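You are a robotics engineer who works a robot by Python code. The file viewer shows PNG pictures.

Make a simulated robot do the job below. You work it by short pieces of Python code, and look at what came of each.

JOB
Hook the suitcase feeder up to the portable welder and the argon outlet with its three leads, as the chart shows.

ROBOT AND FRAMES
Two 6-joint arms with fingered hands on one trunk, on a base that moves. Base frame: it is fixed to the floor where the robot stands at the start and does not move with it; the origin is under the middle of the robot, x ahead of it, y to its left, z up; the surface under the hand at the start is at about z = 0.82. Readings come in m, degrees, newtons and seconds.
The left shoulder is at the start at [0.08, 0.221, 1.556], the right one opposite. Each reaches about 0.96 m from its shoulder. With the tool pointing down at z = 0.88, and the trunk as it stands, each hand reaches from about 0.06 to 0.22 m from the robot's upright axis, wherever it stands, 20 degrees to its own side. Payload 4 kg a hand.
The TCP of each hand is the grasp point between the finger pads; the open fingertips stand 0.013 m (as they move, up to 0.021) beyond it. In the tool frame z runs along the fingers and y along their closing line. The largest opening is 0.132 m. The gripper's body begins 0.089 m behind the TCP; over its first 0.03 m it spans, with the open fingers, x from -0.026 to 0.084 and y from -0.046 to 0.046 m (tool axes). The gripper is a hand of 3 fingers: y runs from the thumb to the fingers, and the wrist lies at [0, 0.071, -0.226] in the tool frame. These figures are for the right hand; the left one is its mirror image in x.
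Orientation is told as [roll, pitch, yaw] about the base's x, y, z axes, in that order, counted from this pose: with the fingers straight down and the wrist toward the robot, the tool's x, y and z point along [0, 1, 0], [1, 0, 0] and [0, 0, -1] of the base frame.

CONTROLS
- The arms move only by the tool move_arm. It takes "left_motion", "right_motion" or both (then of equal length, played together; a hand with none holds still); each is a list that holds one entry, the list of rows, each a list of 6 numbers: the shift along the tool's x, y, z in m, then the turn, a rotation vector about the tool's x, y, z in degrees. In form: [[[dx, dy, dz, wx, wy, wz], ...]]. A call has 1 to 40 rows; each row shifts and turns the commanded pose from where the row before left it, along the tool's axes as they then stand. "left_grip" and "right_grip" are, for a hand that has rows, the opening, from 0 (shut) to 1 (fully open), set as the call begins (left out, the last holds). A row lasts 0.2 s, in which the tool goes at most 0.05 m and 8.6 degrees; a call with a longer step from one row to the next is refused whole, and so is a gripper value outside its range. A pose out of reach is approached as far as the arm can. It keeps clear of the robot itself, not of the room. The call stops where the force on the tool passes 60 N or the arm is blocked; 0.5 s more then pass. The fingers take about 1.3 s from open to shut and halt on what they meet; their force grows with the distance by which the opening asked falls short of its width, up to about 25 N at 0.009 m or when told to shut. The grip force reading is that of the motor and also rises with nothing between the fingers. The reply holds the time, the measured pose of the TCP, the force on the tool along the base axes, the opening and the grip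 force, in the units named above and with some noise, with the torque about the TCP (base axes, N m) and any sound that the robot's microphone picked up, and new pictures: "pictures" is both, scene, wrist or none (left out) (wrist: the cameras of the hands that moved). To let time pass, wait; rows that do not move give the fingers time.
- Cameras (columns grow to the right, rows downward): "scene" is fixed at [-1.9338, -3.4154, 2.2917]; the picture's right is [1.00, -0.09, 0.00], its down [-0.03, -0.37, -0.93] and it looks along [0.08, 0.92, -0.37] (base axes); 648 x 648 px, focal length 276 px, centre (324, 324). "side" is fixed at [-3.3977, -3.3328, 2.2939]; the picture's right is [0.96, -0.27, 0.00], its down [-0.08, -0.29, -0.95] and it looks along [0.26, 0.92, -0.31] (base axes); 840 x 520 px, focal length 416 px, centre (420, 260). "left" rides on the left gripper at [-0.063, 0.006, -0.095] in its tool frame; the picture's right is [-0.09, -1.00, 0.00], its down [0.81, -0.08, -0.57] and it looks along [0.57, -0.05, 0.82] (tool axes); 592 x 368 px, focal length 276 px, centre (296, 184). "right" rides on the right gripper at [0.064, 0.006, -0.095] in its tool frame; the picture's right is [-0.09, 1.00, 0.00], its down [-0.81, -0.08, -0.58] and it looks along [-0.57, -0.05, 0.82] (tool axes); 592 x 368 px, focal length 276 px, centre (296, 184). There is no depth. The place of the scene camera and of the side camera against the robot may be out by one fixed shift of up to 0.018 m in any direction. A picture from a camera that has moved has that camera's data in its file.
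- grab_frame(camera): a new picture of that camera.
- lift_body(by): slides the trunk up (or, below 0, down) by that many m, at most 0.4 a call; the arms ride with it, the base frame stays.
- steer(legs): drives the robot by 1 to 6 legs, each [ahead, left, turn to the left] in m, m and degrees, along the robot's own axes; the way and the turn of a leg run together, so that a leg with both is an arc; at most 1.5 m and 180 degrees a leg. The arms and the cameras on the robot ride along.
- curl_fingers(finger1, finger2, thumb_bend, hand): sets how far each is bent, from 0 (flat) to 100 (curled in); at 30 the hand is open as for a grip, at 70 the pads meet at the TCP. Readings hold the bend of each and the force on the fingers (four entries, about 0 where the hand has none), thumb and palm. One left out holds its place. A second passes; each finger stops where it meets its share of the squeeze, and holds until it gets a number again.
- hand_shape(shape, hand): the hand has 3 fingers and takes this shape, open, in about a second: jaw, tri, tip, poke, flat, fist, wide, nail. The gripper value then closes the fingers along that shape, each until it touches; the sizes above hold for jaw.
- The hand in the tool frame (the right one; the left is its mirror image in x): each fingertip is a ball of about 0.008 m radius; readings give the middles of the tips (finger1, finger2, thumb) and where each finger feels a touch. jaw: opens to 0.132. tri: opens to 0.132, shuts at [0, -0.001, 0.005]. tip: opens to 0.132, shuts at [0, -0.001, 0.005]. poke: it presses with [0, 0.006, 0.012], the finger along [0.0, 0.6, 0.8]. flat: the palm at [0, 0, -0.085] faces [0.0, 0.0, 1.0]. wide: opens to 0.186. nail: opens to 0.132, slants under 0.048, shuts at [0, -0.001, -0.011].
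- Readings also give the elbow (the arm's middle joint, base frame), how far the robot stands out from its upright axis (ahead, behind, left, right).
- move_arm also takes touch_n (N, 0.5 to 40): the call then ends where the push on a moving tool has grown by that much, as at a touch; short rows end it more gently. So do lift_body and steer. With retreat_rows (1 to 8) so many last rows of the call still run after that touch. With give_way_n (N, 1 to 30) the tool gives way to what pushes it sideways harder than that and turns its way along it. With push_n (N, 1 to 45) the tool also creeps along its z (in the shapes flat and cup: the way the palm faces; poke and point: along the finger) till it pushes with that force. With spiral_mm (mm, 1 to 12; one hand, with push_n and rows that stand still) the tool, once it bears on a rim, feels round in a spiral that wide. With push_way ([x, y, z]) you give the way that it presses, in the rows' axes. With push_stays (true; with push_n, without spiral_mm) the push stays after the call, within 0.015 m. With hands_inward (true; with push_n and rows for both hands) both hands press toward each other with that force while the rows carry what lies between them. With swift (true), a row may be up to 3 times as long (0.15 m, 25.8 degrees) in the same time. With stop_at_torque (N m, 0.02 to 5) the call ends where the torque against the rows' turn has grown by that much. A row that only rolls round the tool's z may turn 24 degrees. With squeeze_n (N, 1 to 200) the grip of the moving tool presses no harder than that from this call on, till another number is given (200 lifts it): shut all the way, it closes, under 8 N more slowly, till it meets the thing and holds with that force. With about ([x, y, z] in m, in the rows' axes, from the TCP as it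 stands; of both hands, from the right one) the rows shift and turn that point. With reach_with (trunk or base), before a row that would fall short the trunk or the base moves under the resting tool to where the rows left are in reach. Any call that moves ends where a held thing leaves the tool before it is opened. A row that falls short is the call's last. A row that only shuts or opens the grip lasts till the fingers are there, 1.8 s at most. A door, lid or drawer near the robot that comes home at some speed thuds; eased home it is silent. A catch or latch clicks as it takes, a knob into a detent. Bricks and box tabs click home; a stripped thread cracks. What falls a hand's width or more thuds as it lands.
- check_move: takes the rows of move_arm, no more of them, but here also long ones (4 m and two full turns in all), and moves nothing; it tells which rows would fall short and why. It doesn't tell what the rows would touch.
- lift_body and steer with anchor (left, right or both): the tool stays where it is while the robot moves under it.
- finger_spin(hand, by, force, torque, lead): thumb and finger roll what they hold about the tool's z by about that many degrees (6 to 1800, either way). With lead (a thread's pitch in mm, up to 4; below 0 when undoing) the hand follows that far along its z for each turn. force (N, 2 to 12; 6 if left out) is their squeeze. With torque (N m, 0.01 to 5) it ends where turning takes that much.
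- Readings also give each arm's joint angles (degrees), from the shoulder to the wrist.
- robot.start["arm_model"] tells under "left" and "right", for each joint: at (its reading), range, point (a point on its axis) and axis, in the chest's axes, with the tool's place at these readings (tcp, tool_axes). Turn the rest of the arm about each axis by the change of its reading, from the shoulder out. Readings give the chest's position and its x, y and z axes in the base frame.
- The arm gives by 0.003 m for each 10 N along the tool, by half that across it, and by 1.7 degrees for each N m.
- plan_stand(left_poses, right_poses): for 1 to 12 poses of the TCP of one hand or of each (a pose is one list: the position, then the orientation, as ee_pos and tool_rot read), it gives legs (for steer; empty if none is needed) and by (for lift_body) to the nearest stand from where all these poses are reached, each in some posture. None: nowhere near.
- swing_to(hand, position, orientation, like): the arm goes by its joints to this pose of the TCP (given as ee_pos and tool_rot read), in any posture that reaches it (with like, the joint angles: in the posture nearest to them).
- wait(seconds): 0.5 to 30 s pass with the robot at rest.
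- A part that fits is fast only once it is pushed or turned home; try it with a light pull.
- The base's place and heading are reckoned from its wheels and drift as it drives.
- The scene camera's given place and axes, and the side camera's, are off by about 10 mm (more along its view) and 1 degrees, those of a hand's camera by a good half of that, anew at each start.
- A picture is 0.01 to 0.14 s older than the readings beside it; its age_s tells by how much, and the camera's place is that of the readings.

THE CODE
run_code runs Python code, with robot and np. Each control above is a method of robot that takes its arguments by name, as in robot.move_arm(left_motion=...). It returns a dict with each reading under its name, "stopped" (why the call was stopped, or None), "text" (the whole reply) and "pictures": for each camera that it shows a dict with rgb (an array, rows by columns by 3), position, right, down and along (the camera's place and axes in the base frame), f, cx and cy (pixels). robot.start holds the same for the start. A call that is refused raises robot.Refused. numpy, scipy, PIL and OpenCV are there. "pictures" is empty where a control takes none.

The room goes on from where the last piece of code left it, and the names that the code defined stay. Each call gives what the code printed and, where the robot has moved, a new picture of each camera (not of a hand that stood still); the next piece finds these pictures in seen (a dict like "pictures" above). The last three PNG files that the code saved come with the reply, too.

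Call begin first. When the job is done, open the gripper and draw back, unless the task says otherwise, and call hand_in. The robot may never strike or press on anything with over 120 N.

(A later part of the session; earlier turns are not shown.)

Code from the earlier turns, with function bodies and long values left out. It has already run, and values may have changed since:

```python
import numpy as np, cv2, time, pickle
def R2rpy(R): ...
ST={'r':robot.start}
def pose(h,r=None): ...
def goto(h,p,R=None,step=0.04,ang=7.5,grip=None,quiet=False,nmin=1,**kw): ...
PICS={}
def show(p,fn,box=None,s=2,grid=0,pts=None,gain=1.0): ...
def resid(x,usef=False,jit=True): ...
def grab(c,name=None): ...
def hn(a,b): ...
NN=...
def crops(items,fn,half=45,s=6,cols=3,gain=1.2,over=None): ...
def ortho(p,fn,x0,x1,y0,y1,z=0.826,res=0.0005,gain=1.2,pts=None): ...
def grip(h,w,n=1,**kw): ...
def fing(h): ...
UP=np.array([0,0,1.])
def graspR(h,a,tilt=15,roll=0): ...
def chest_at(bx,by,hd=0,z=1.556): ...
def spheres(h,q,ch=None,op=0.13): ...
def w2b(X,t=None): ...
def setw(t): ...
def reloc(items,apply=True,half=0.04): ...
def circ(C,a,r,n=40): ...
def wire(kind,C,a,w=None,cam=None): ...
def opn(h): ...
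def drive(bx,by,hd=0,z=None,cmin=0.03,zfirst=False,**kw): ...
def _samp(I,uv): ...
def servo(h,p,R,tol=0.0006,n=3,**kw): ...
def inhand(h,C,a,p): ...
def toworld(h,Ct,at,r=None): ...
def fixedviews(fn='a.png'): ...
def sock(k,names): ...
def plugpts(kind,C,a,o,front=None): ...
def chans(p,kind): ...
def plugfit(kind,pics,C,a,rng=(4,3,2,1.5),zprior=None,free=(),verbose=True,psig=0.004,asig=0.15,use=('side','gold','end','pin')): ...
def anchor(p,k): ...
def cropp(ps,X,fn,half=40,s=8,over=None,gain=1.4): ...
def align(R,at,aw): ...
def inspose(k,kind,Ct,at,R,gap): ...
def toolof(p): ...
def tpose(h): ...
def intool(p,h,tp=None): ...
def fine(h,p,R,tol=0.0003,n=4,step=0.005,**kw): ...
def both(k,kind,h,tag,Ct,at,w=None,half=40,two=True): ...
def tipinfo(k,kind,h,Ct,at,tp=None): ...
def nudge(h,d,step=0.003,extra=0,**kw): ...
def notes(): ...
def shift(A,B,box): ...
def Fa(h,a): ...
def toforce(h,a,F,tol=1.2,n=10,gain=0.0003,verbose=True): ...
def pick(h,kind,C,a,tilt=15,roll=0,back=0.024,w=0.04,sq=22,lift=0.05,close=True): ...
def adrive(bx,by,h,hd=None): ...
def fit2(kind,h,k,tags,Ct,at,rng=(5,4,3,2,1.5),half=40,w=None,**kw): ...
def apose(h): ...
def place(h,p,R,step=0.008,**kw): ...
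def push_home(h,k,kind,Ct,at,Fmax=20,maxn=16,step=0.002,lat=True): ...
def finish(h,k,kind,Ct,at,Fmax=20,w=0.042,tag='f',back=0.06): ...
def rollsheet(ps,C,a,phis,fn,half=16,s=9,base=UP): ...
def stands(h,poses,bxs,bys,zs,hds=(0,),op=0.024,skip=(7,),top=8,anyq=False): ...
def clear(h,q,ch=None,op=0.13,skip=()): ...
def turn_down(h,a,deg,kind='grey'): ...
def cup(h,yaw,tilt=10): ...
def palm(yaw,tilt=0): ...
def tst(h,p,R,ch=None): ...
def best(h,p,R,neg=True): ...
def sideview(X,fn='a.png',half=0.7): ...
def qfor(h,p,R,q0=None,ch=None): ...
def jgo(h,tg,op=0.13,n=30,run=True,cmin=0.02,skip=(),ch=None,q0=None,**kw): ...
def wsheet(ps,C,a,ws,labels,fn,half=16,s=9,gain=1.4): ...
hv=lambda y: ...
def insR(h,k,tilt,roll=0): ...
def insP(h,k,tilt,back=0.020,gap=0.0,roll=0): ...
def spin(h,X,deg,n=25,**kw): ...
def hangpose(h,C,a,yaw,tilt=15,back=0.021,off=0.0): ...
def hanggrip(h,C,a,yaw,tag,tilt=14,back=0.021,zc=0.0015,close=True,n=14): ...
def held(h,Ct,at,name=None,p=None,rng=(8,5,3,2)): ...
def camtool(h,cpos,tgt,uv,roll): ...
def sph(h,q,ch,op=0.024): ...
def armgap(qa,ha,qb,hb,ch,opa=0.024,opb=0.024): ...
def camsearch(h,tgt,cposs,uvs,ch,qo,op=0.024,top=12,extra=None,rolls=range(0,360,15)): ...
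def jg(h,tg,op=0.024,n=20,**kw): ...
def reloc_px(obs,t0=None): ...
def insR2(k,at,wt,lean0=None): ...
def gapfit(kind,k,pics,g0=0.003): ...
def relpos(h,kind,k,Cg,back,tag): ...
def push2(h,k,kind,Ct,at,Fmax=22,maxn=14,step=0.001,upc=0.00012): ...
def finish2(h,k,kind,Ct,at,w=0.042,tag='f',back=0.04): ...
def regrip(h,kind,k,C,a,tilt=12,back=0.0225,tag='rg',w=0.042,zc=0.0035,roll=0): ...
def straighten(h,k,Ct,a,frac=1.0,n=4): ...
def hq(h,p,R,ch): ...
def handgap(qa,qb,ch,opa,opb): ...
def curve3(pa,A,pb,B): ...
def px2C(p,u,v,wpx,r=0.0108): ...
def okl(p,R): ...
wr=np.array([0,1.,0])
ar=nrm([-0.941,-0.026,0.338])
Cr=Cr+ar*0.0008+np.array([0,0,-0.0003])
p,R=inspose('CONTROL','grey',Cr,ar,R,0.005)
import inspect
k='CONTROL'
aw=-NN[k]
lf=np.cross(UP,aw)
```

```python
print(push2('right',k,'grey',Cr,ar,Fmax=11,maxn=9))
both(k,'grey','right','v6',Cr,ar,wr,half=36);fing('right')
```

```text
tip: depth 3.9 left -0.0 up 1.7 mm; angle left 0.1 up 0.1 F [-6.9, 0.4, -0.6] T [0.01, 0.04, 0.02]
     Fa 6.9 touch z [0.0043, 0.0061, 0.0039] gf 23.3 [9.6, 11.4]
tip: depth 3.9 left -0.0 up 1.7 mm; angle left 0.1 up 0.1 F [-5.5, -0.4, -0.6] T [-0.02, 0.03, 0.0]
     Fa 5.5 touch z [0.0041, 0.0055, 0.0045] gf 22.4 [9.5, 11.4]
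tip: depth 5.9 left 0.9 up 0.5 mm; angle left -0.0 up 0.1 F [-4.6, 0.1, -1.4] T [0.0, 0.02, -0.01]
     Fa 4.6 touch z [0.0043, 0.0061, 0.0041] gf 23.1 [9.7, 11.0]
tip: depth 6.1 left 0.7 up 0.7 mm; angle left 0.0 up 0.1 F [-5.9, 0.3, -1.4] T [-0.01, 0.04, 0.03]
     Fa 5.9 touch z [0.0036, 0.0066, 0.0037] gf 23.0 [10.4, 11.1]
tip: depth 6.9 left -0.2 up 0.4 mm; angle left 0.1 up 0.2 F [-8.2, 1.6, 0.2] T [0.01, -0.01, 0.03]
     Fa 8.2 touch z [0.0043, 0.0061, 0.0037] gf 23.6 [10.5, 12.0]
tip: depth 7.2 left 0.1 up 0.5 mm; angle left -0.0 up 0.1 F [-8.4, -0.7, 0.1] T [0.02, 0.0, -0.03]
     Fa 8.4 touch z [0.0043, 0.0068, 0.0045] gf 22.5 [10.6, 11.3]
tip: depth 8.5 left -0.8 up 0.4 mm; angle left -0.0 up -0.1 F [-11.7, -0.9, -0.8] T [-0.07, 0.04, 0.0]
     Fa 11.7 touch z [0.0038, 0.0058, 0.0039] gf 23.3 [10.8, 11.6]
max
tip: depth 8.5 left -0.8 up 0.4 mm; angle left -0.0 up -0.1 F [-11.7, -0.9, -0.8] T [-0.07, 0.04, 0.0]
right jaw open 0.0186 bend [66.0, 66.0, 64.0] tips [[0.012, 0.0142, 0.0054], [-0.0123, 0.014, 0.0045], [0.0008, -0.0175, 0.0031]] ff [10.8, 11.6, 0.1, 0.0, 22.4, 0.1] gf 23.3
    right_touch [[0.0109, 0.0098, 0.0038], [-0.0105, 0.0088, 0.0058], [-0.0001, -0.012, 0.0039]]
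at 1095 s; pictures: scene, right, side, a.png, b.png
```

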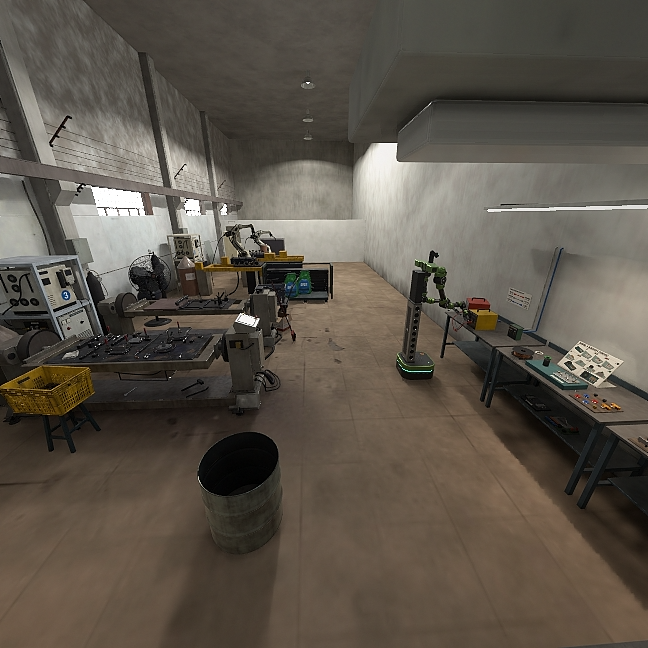

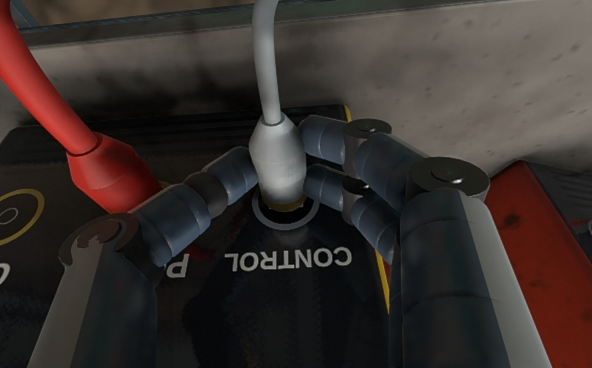

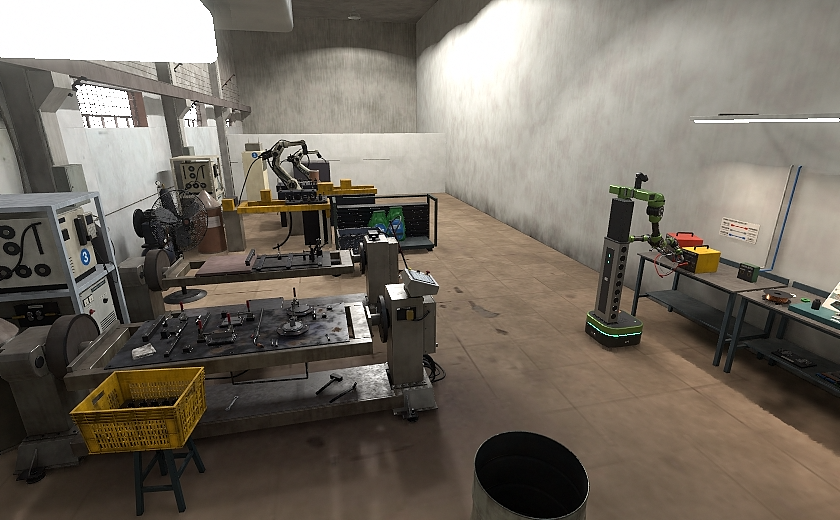

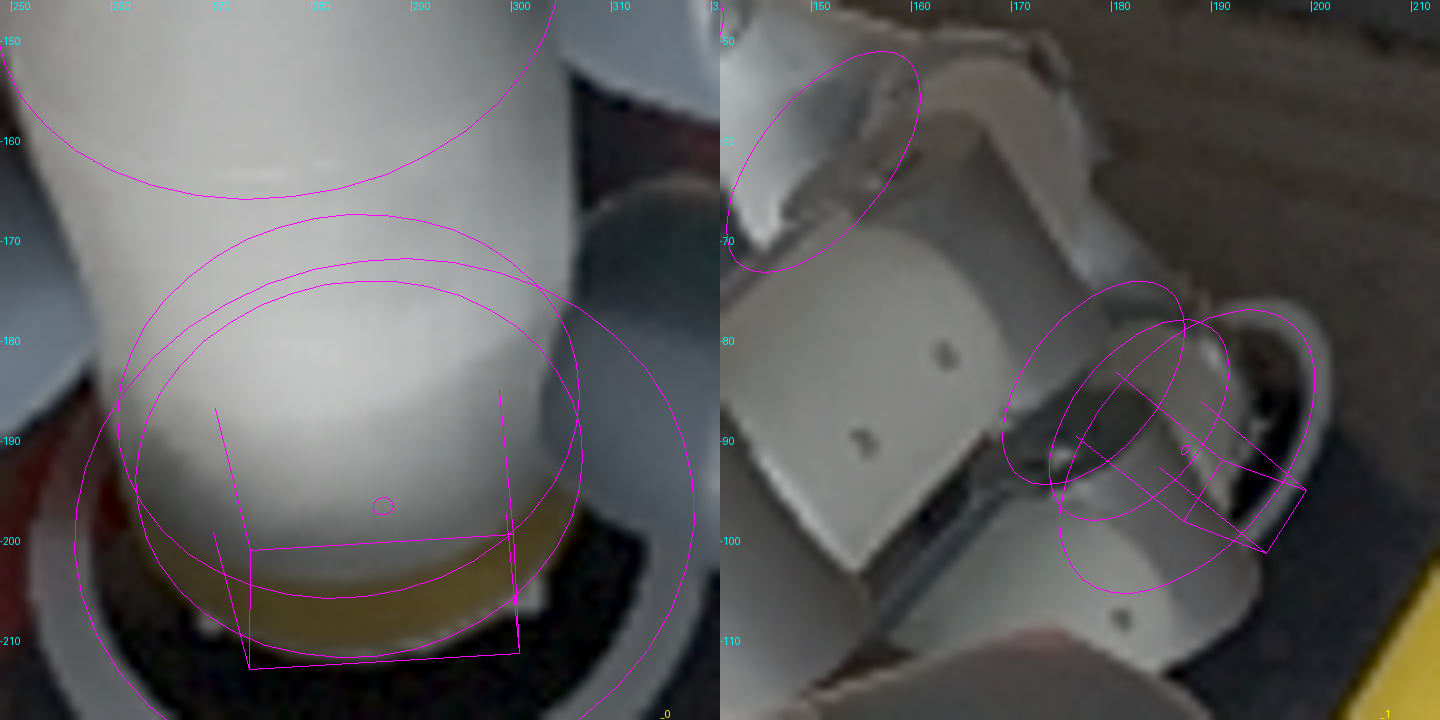

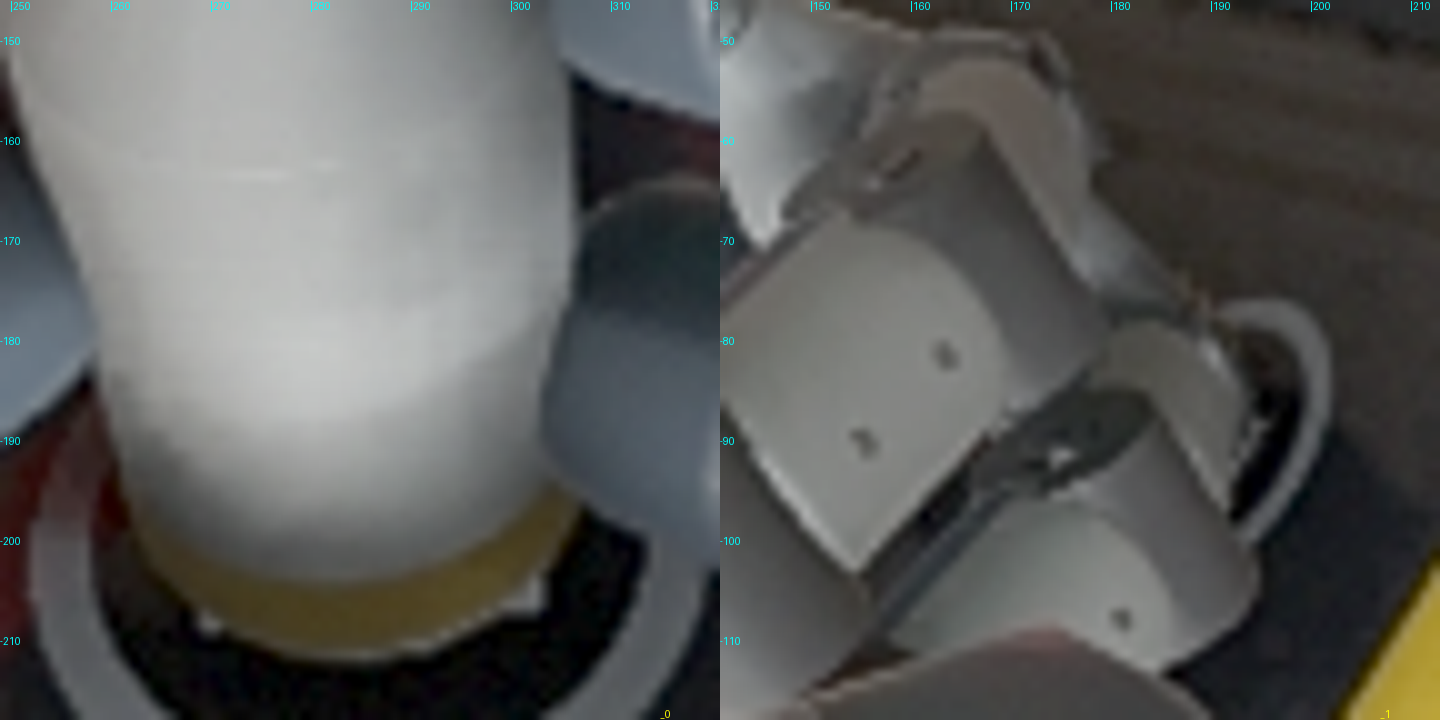

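```python
t2=np.array(ST['r']['right_fingertips'][1]);print('Cr',Cr,'front tip centre behind collar',(Cr-t2)@ar)
print(push2('right',k,'grey',Cr,ar,Fmax=18,maxn=7))
both(k,'grey','right','v7',Cr,ar,wr,half=36);fing('right')
```

```text
Cr [-0.0191 -0.0016  0.0096] front tip centre behind collar 0.008496405170973302
tip: depth 8.8 left -0.7 up 0.4 mm; angle left -0.0 up -0.1 F [-12.8, 0.9, 0.5] T [-0.05, 0.02, -0.02]
     Fa 12.8 touch z [0.004, 0.0058, 0.0049] gf 23.3 [10.6, 11.7]
tip: depth 9.3 left 0.4 up 0.7 mm; angle left 0.1 up -0.2 F [-14.3, 0.8, 0.4] T [-0.02, 0.01, 0.03]
     Fa 14.3 touch z [0.0034, 0.0053, 0.0039] gf 22.3 [10.6, 12.7]
tip: depth 9.3 left 0.3 up 0.7 mm; angle left 0.1 up -0.2 F [-13.8, 2.1, 0.5] T [-0.02, -0.03, 0.02]
     Fa 13.8 touch z [0.0045, 0.0065, 0.0041] gf 22.1 [10.8, 12.6]
tip: depth 8.6 left 1.1 up 0.5 mm; angle left 0.1 up -0.2 F [-16.5, 2.0, 1.4] T [-0.02, 0.05, 0.05]
     Fa 16.5 touch z [0.0045, 0.0063, 0.0042] gf 22.9 [10.6, 12.9]
tip: depth 9.3 left -0.2 up 0.9 mm; angle left 0.1 up -0.3 F [-18.3, 0.7, -0.5] T [0.01, 0.07, 0.0]
     Fa 18.3 touch z [0.0048, 0.0066, 0.0039] gf 23.0 [10.7, 12.1]
max
tip: depth 9.3 left -0.2 up 0.9 mm; angle left 0.1 up -0.3 F [-18.3, 0.7, -0.5] T [0.01, 0.07, 0.0]
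right jaw open 0.0186 bend [66.0, 66.0, 64.0] tips [[0.012, 0.0142, 0.0054], [-0.0119, 0.0141, 0.005], [0.0008, -0.0175, 0.0031]] ff [10.7, 12.1, 0.1, 0.1, 22.2, 0.0] gf 23.0
    right_touch [[0.0108, 0.01, 0.0048], [-0.0118, 0.0089, 0.0066], [0.0, -0.0122, 0.0039]]
at 1100 s; pictures: scene, side, a.png, b.png
```

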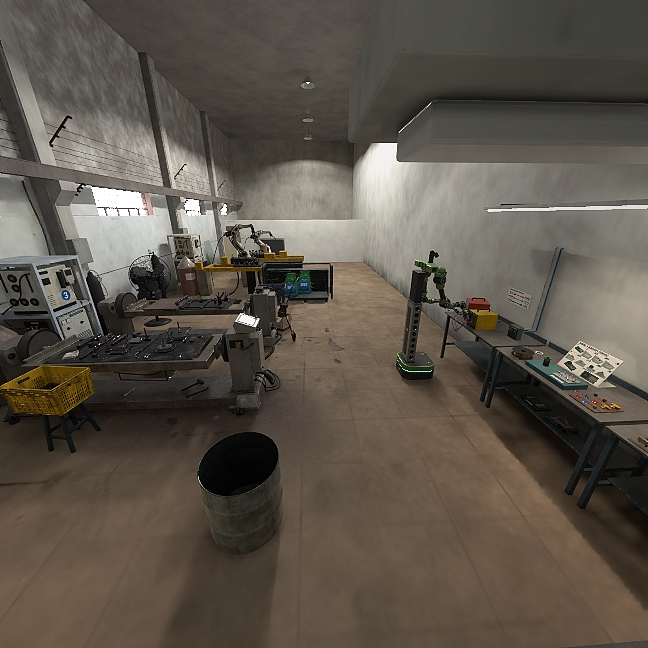

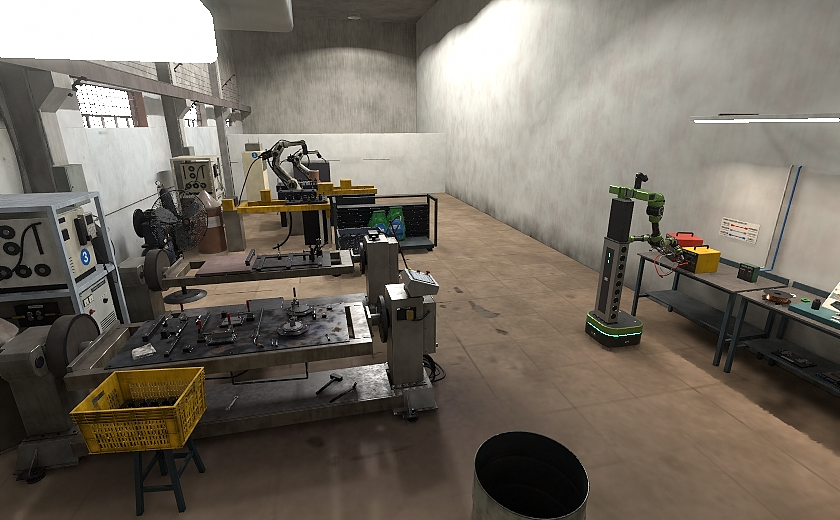

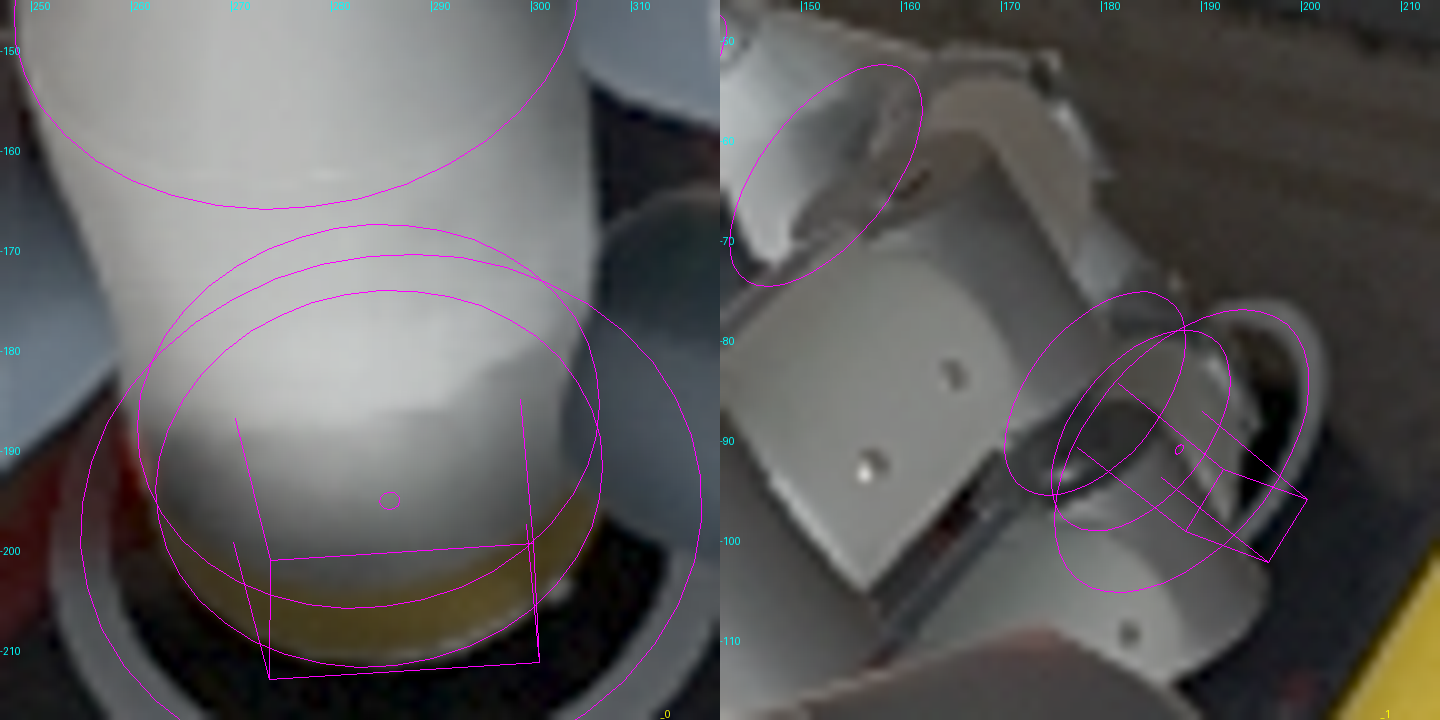

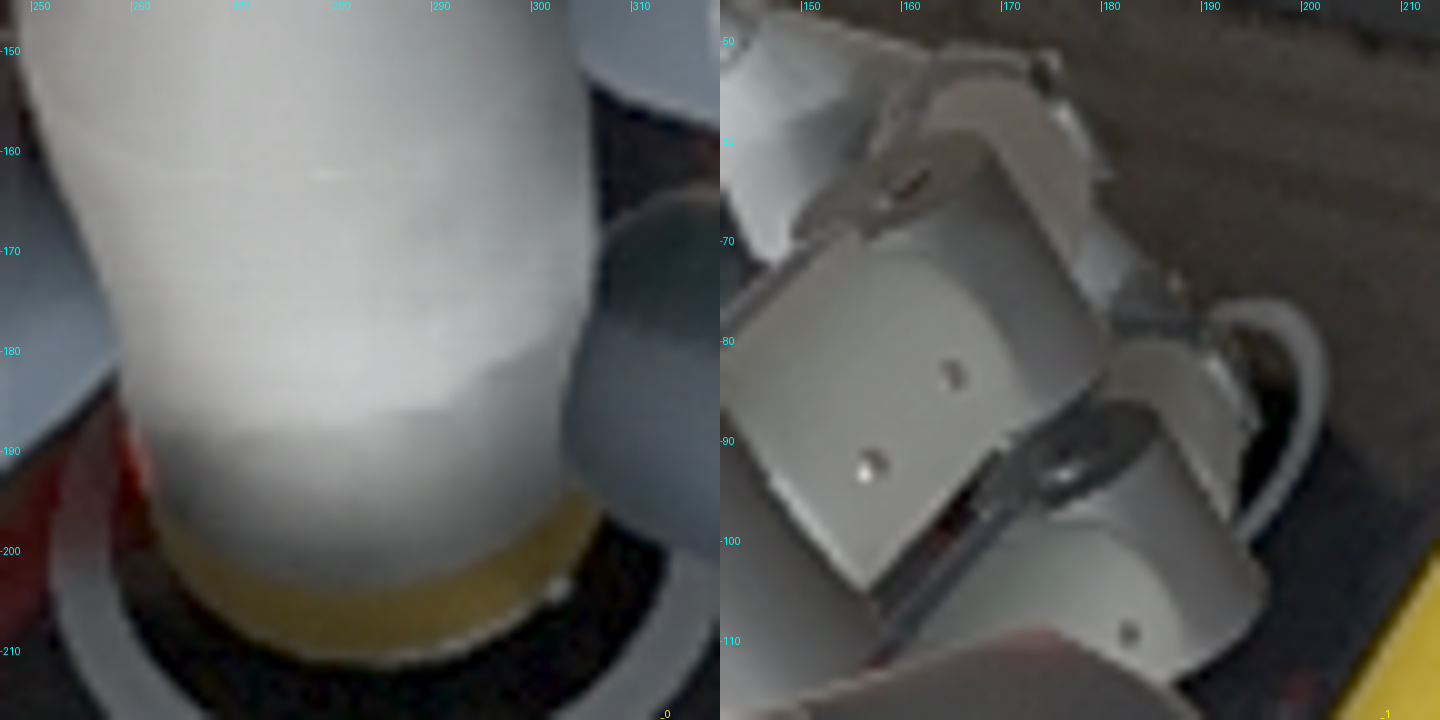

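```python
print(push2('right',k,'grey',Cr,ar,Fmax=22.5,maxn=6,upc=0.00008))
both(k,'grey','right','v8',Cr,ar,wr,half=36);fing('right')
```

```text
['heard: snap']
tip: depth 13.0 left 0.1 up 0.6 mm; angle left 0.0 up -0.1 F [-11.4, 0.3, -0.8] T [0.0, 0.07, -0.03]
     Fa 11.4 touch z [0.0043, 0.0056, 0.0041] gf 22.8 [10.8, 11.5]
drop
tip: depth 13.0 left 0.1 up 0.6 mm; angle left 0.0 up -0.1 F [-11.4, 0.3, -0.8] T [0.0, 0.07, -0.03]
right jaw open 0.0186 bend [66.0, 66.0, 64.0] tips [[0.012, 0.0142, 0.0043], [-0.0119, 0.0141, 0.005], [0.0008, -0.0175, 0.0031]] ff [10.8, 11.5, 0.0, 0.0, 22.2, 0.1] gf 22.8
    right_touch [[0.0112, 0.0109, 0.0043], [-0.0109, 0.009, 0.0056], [-0.0008, -0.0114, 0.0041]]
at 1101 s; pictures: scene, right, side, a.png, b.png
```

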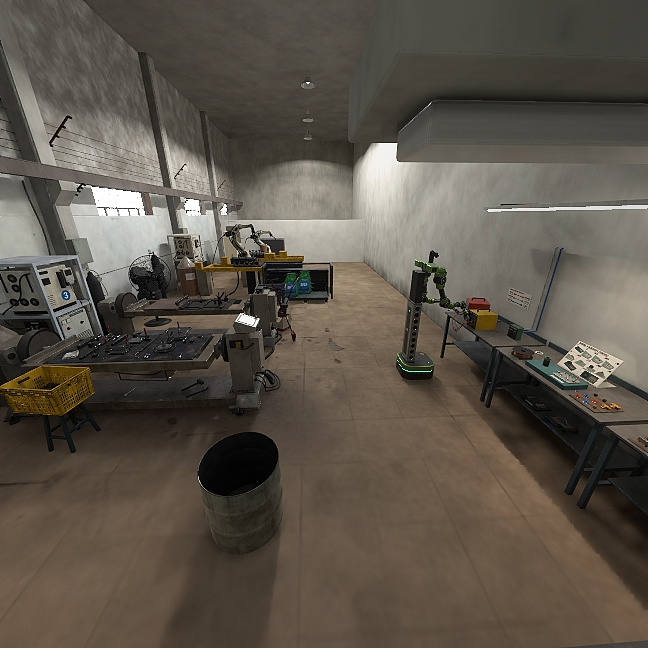

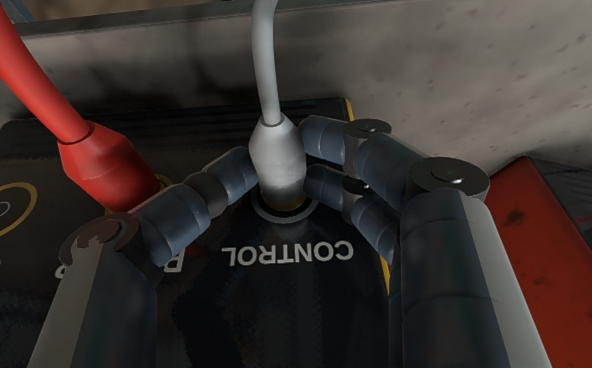

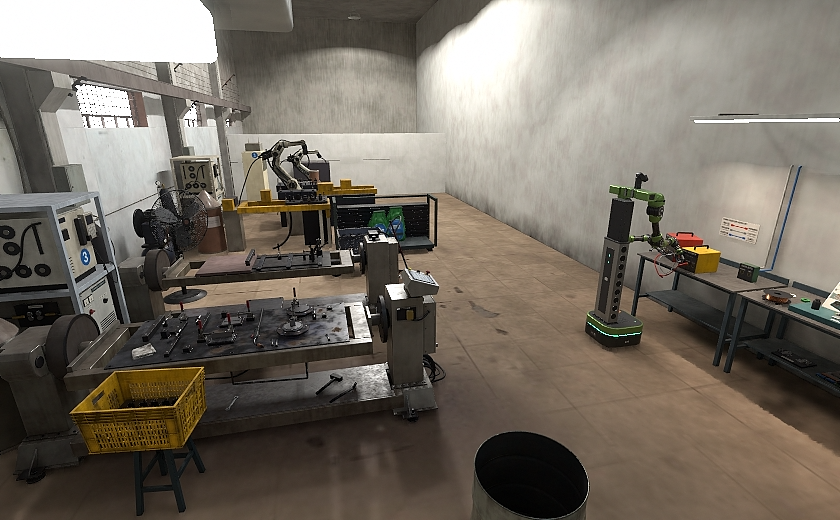

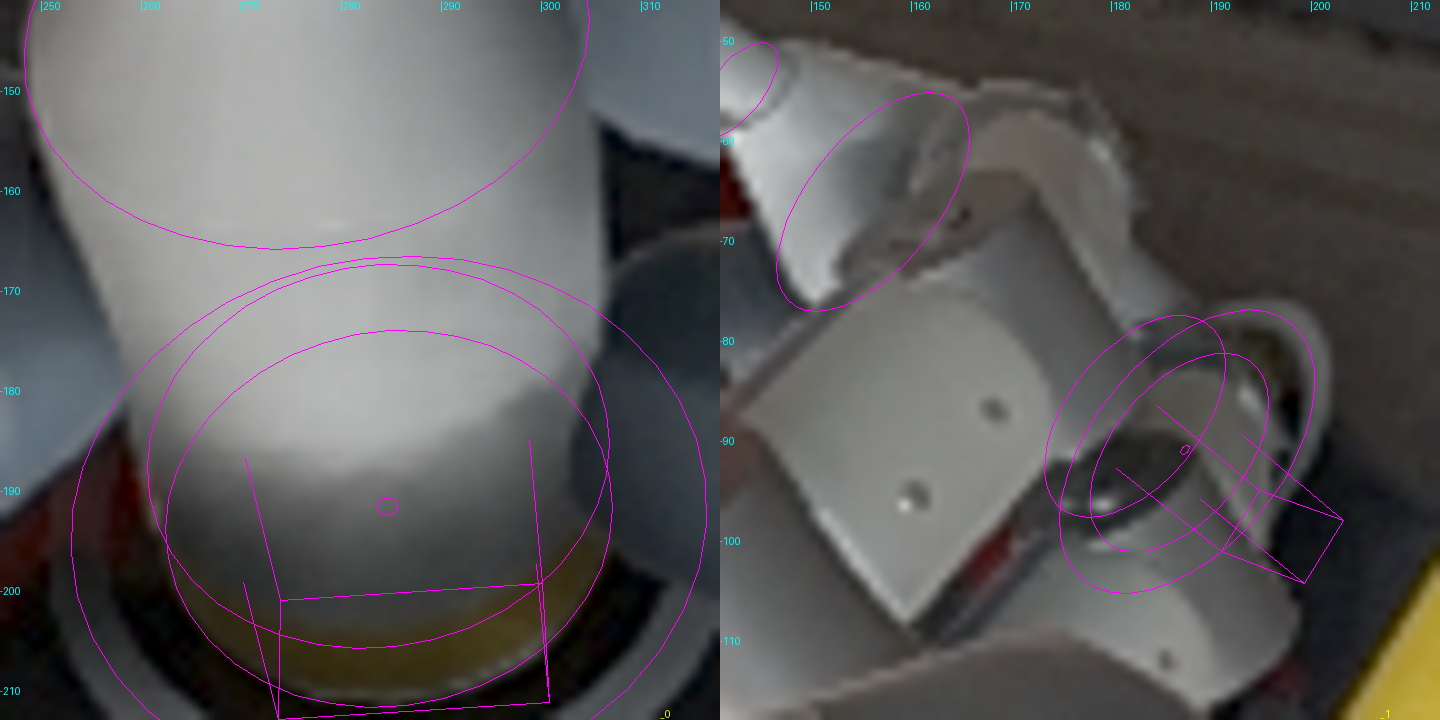

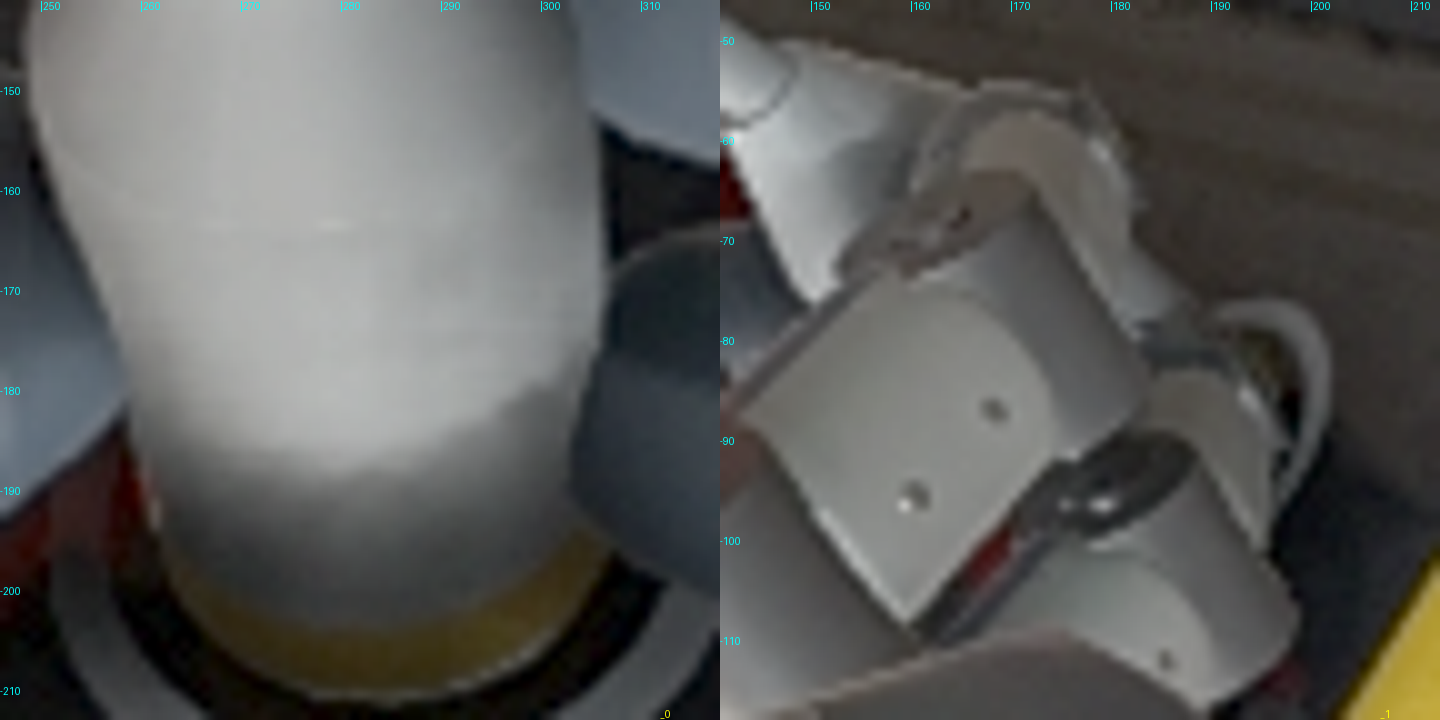

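```python
finish2('right',k,'grey',Cr,ar,w=0.038,tag='fc')
gapfit('grey',k,['fc','fcx'],g0=0.001)
show(PICS['fcx'],'b.png',s=2)
```

```text
tip: depth 12.5 left 0.2 up 2.2 mm; angle left 0.2 up 0.3 F [-1.1, 0.0, -1.7] T [0.01, 0.05, 0.02]
tip: depth 12.1 left 0.5 up 2.5 mm; angle left 0.1 up 0.3 F [4.1, -0.5, -2.9] T [0.02, 0.06, -0.01]
tip: depth 12.5 left 0.5 up 2.5 mm; angle left 0.1 up 0.3 F [-1.3, -1.2, -1.9] T [0.04, 0.01, 0.01]
right jaw open 0.0393 bend [59.0, 59.0, 58.0] tips [[0.0119, 0.0254, 0.0053], [-0.0122, 0.0261, 0.005], [0.0002, -0.0288, 0.0038]] ff [0.1, 0.2, 0.1, 0.0, 0.0, 0.0] gf 0.1
right t 1117.0 pos [0.3921, 0.0072, 0.9379] rot [-20.0, -0.1, 91.5] F [0.0, 0.1, 1.1] T [0.04, 0.01, 0.01] open 0.0392 gf 0.1 q [-23.7, 14.8, 0.0, 81.8, -44.2, -95.0, -64.5] stopped None
anchor CONTROL s 1723 px [-0.5  0.4]
anchor CONTROL s 1774 px [1.  1.2]
grey C [0.4353 0.0042 0.8941] a [ 0.9983 -0.0072 -0.0579] n [54, 50] med px 0.37 sd mm [0.14 0.16 0.15] deg [0.3 0.3] {}
gap 1.5 left -0.3 up -0.6; ang left -0.2 up -3.3
at 1117 s; pictures: scene, right, side, a.png, b.png
```

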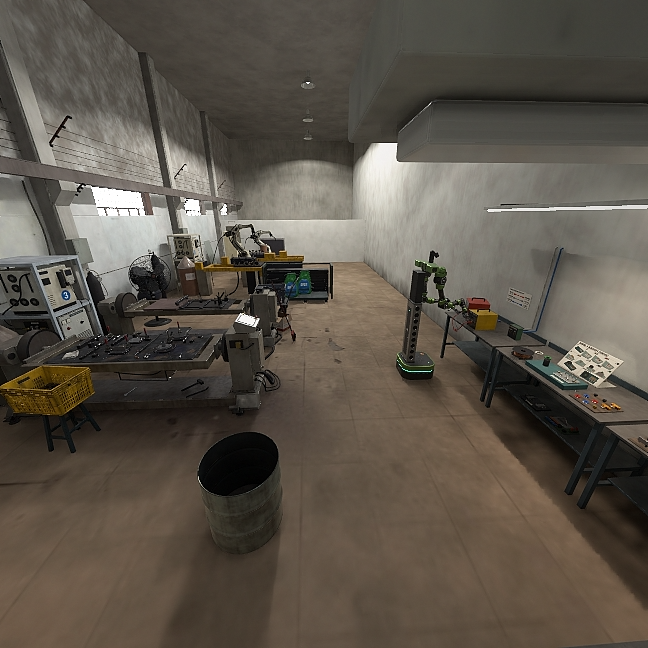

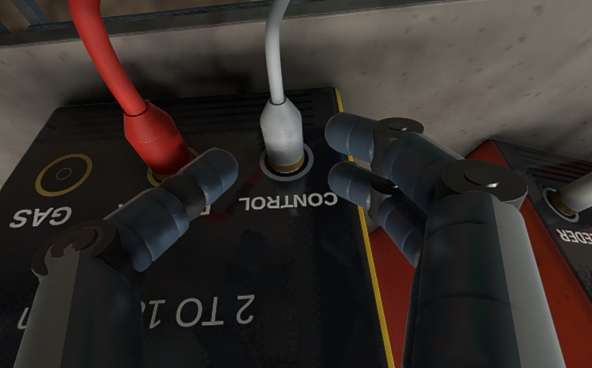

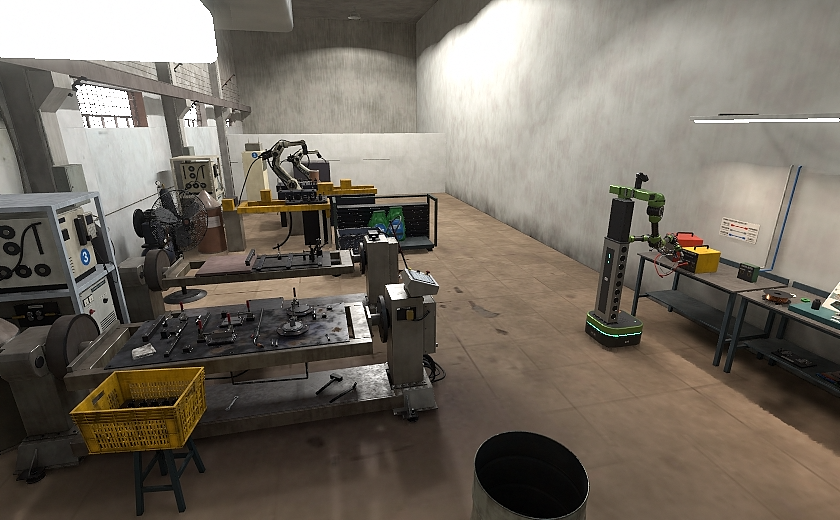

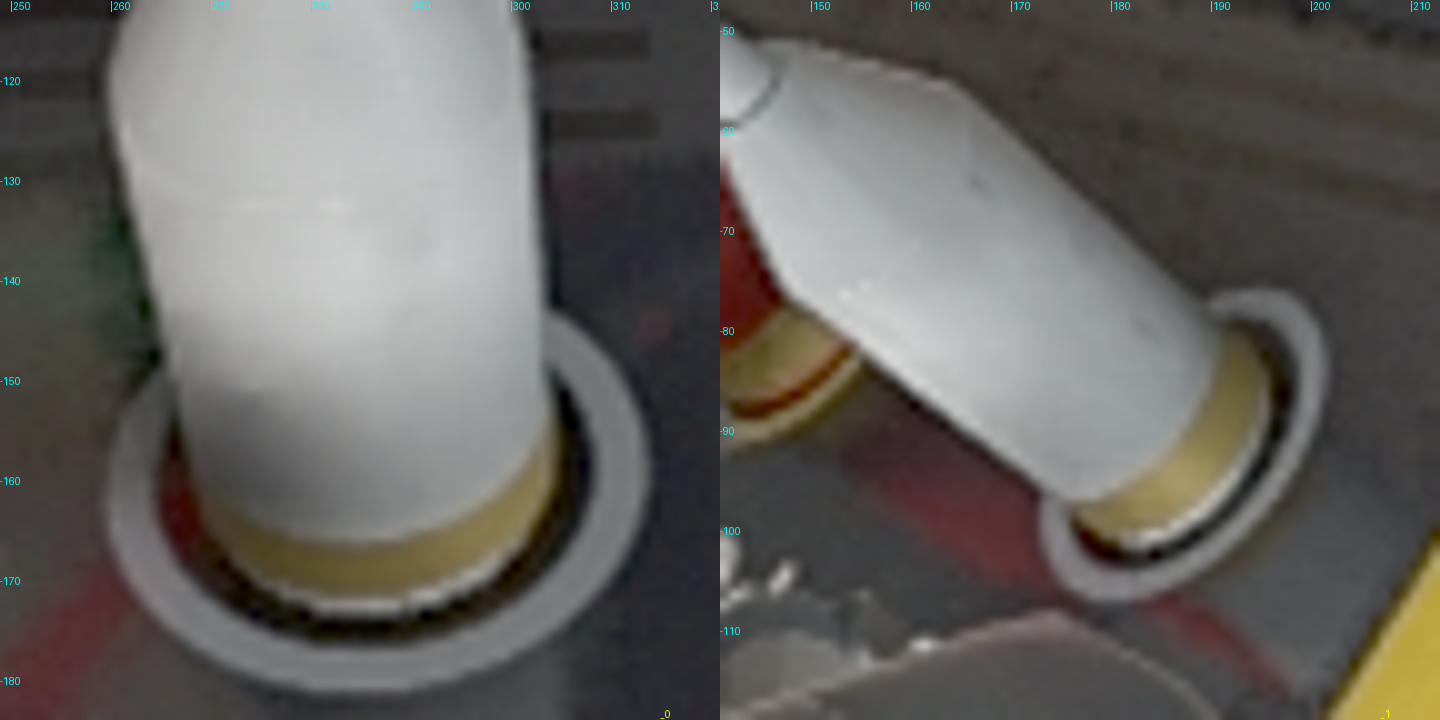

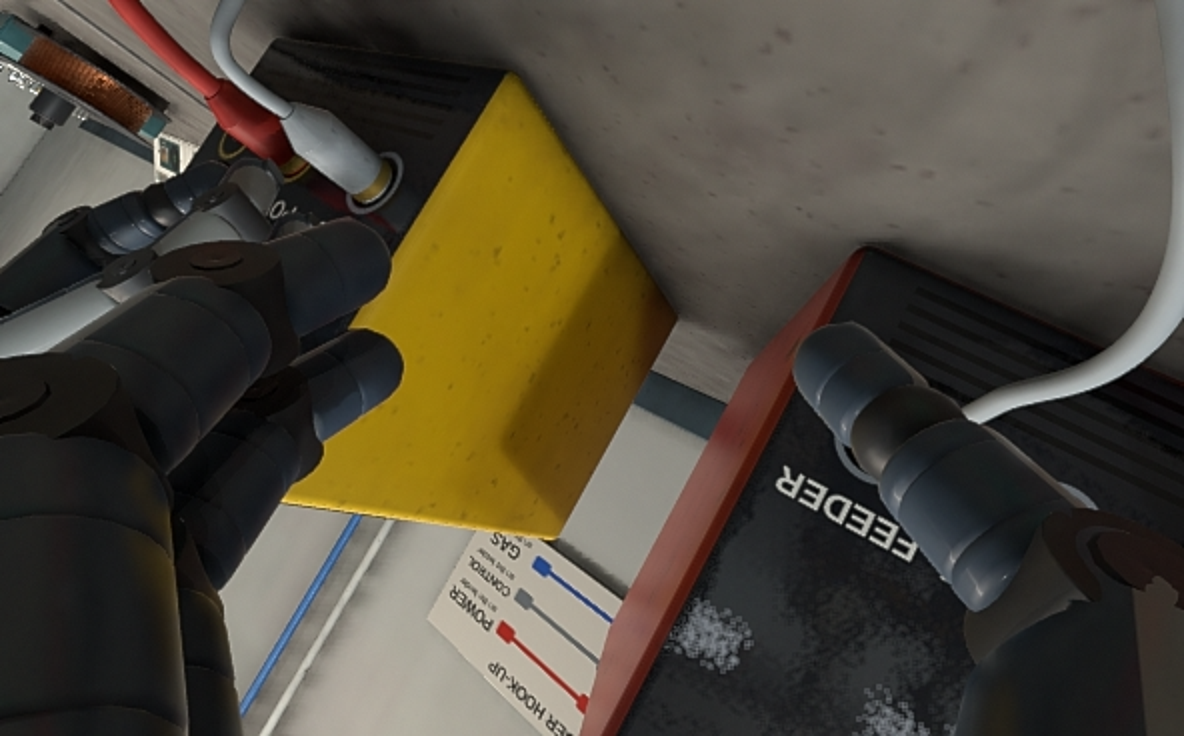

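```python
pp,RR=pose('right');goto('right',pp+[-0.03,0,0.06],step=0.02,touch_n=6);notes()
pp,RR=pose('left');print(pp,R2rpy(RR));goto('left',pp+[-0.02,0,0.05],step=0.015,touch_n=5);notes()
pp,RR=pose('left');goto('left',pp+[-0.06,0.04,0.08],step=0.03);notes()
pp,RR=pose('right');goto('right',pp+[-0.06,-0.03,0.10],step=0.03);notes()
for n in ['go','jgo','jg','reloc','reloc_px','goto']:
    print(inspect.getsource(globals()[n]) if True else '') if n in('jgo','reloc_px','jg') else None
sideview(np.array([0.4,0,0.85]),'a.png',0.6)
```

```text
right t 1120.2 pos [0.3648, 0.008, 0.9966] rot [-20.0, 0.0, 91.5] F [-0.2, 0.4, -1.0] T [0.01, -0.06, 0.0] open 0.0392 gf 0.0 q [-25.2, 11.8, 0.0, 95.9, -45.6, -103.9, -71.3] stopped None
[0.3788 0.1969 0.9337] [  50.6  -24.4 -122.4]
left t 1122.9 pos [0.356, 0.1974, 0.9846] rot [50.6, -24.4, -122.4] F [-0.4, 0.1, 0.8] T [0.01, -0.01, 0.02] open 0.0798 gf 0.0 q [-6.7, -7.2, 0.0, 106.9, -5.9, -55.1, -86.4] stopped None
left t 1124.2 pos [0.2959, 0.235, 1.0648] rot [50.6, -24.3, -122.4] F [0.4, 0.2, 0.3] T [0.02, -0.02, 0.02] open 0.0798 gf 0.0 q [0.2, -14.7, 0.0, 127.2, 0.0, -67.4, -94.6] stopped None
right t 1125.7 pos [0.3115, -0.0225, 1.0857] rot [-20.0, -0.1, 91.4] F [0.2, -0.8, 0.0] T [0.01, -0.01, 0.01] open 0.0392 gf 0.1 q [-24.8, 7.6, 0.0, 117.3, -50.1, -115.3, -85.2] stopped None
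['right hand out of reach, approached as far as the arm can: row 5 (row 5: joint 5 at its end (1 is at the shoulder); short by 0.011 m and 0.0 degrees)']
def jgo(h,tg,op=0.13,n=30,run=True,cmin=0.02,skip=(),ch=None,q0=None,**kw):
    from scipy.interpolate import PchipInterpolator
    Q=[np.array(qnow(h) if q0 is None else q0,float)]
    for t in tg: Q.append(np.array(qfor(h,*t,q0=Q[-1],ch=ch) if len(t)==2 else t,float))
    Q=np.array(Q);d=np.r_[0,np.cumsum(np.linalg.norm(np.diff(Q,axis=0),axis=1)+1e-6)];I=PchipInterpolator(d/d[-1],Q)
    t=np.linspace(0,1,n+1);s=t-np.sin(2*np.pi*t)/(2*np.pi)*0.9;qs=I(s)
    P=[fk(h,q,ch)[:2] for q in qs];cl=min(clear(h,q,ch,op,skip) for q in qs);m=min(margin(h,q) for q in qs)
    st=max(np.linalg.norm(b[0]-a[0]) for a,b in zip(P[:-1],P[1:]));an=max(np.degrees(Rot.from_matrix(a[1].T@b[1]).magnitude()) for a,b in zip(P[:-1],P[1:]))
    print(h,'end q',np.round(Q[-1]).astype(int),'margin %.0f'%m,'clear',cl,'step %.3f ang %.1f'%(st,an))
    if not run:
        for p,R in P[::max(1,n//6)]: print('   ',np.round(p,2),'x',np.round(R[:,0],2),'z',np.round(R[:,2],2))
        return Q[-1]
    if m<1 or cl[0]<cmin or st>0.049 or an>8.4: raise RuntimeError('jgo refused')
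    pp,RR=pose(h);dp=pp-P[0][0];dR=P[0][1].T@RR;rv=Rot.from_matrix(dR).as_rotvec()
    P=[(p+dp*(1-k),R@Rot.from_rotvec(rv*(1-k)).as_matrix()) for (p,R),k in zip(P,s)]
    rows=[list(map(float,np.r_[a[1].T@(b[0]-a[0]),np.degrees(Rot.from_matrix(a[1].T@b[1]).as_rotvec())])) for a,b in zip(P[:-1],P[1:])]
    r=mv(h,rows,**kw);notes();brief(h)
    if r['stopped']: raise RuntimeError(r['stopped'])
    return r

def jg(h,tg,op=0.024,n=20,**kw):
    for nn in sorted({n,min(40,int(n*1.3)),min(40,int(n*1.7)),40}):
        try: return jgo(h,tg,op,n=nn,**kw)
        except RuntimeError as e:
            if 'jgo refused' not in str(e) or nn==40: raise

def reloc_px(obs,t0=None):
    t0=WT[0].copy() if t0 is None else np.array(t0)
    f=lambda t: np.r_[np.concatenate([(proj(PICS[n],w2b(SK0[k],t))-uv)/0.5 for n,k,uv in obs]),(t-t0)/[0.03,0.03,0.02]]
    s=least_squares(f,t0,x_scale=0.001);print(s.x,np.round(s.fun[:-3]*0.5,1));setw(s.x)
at 1126 s; pictures: scene, right, left, side, a.png
```

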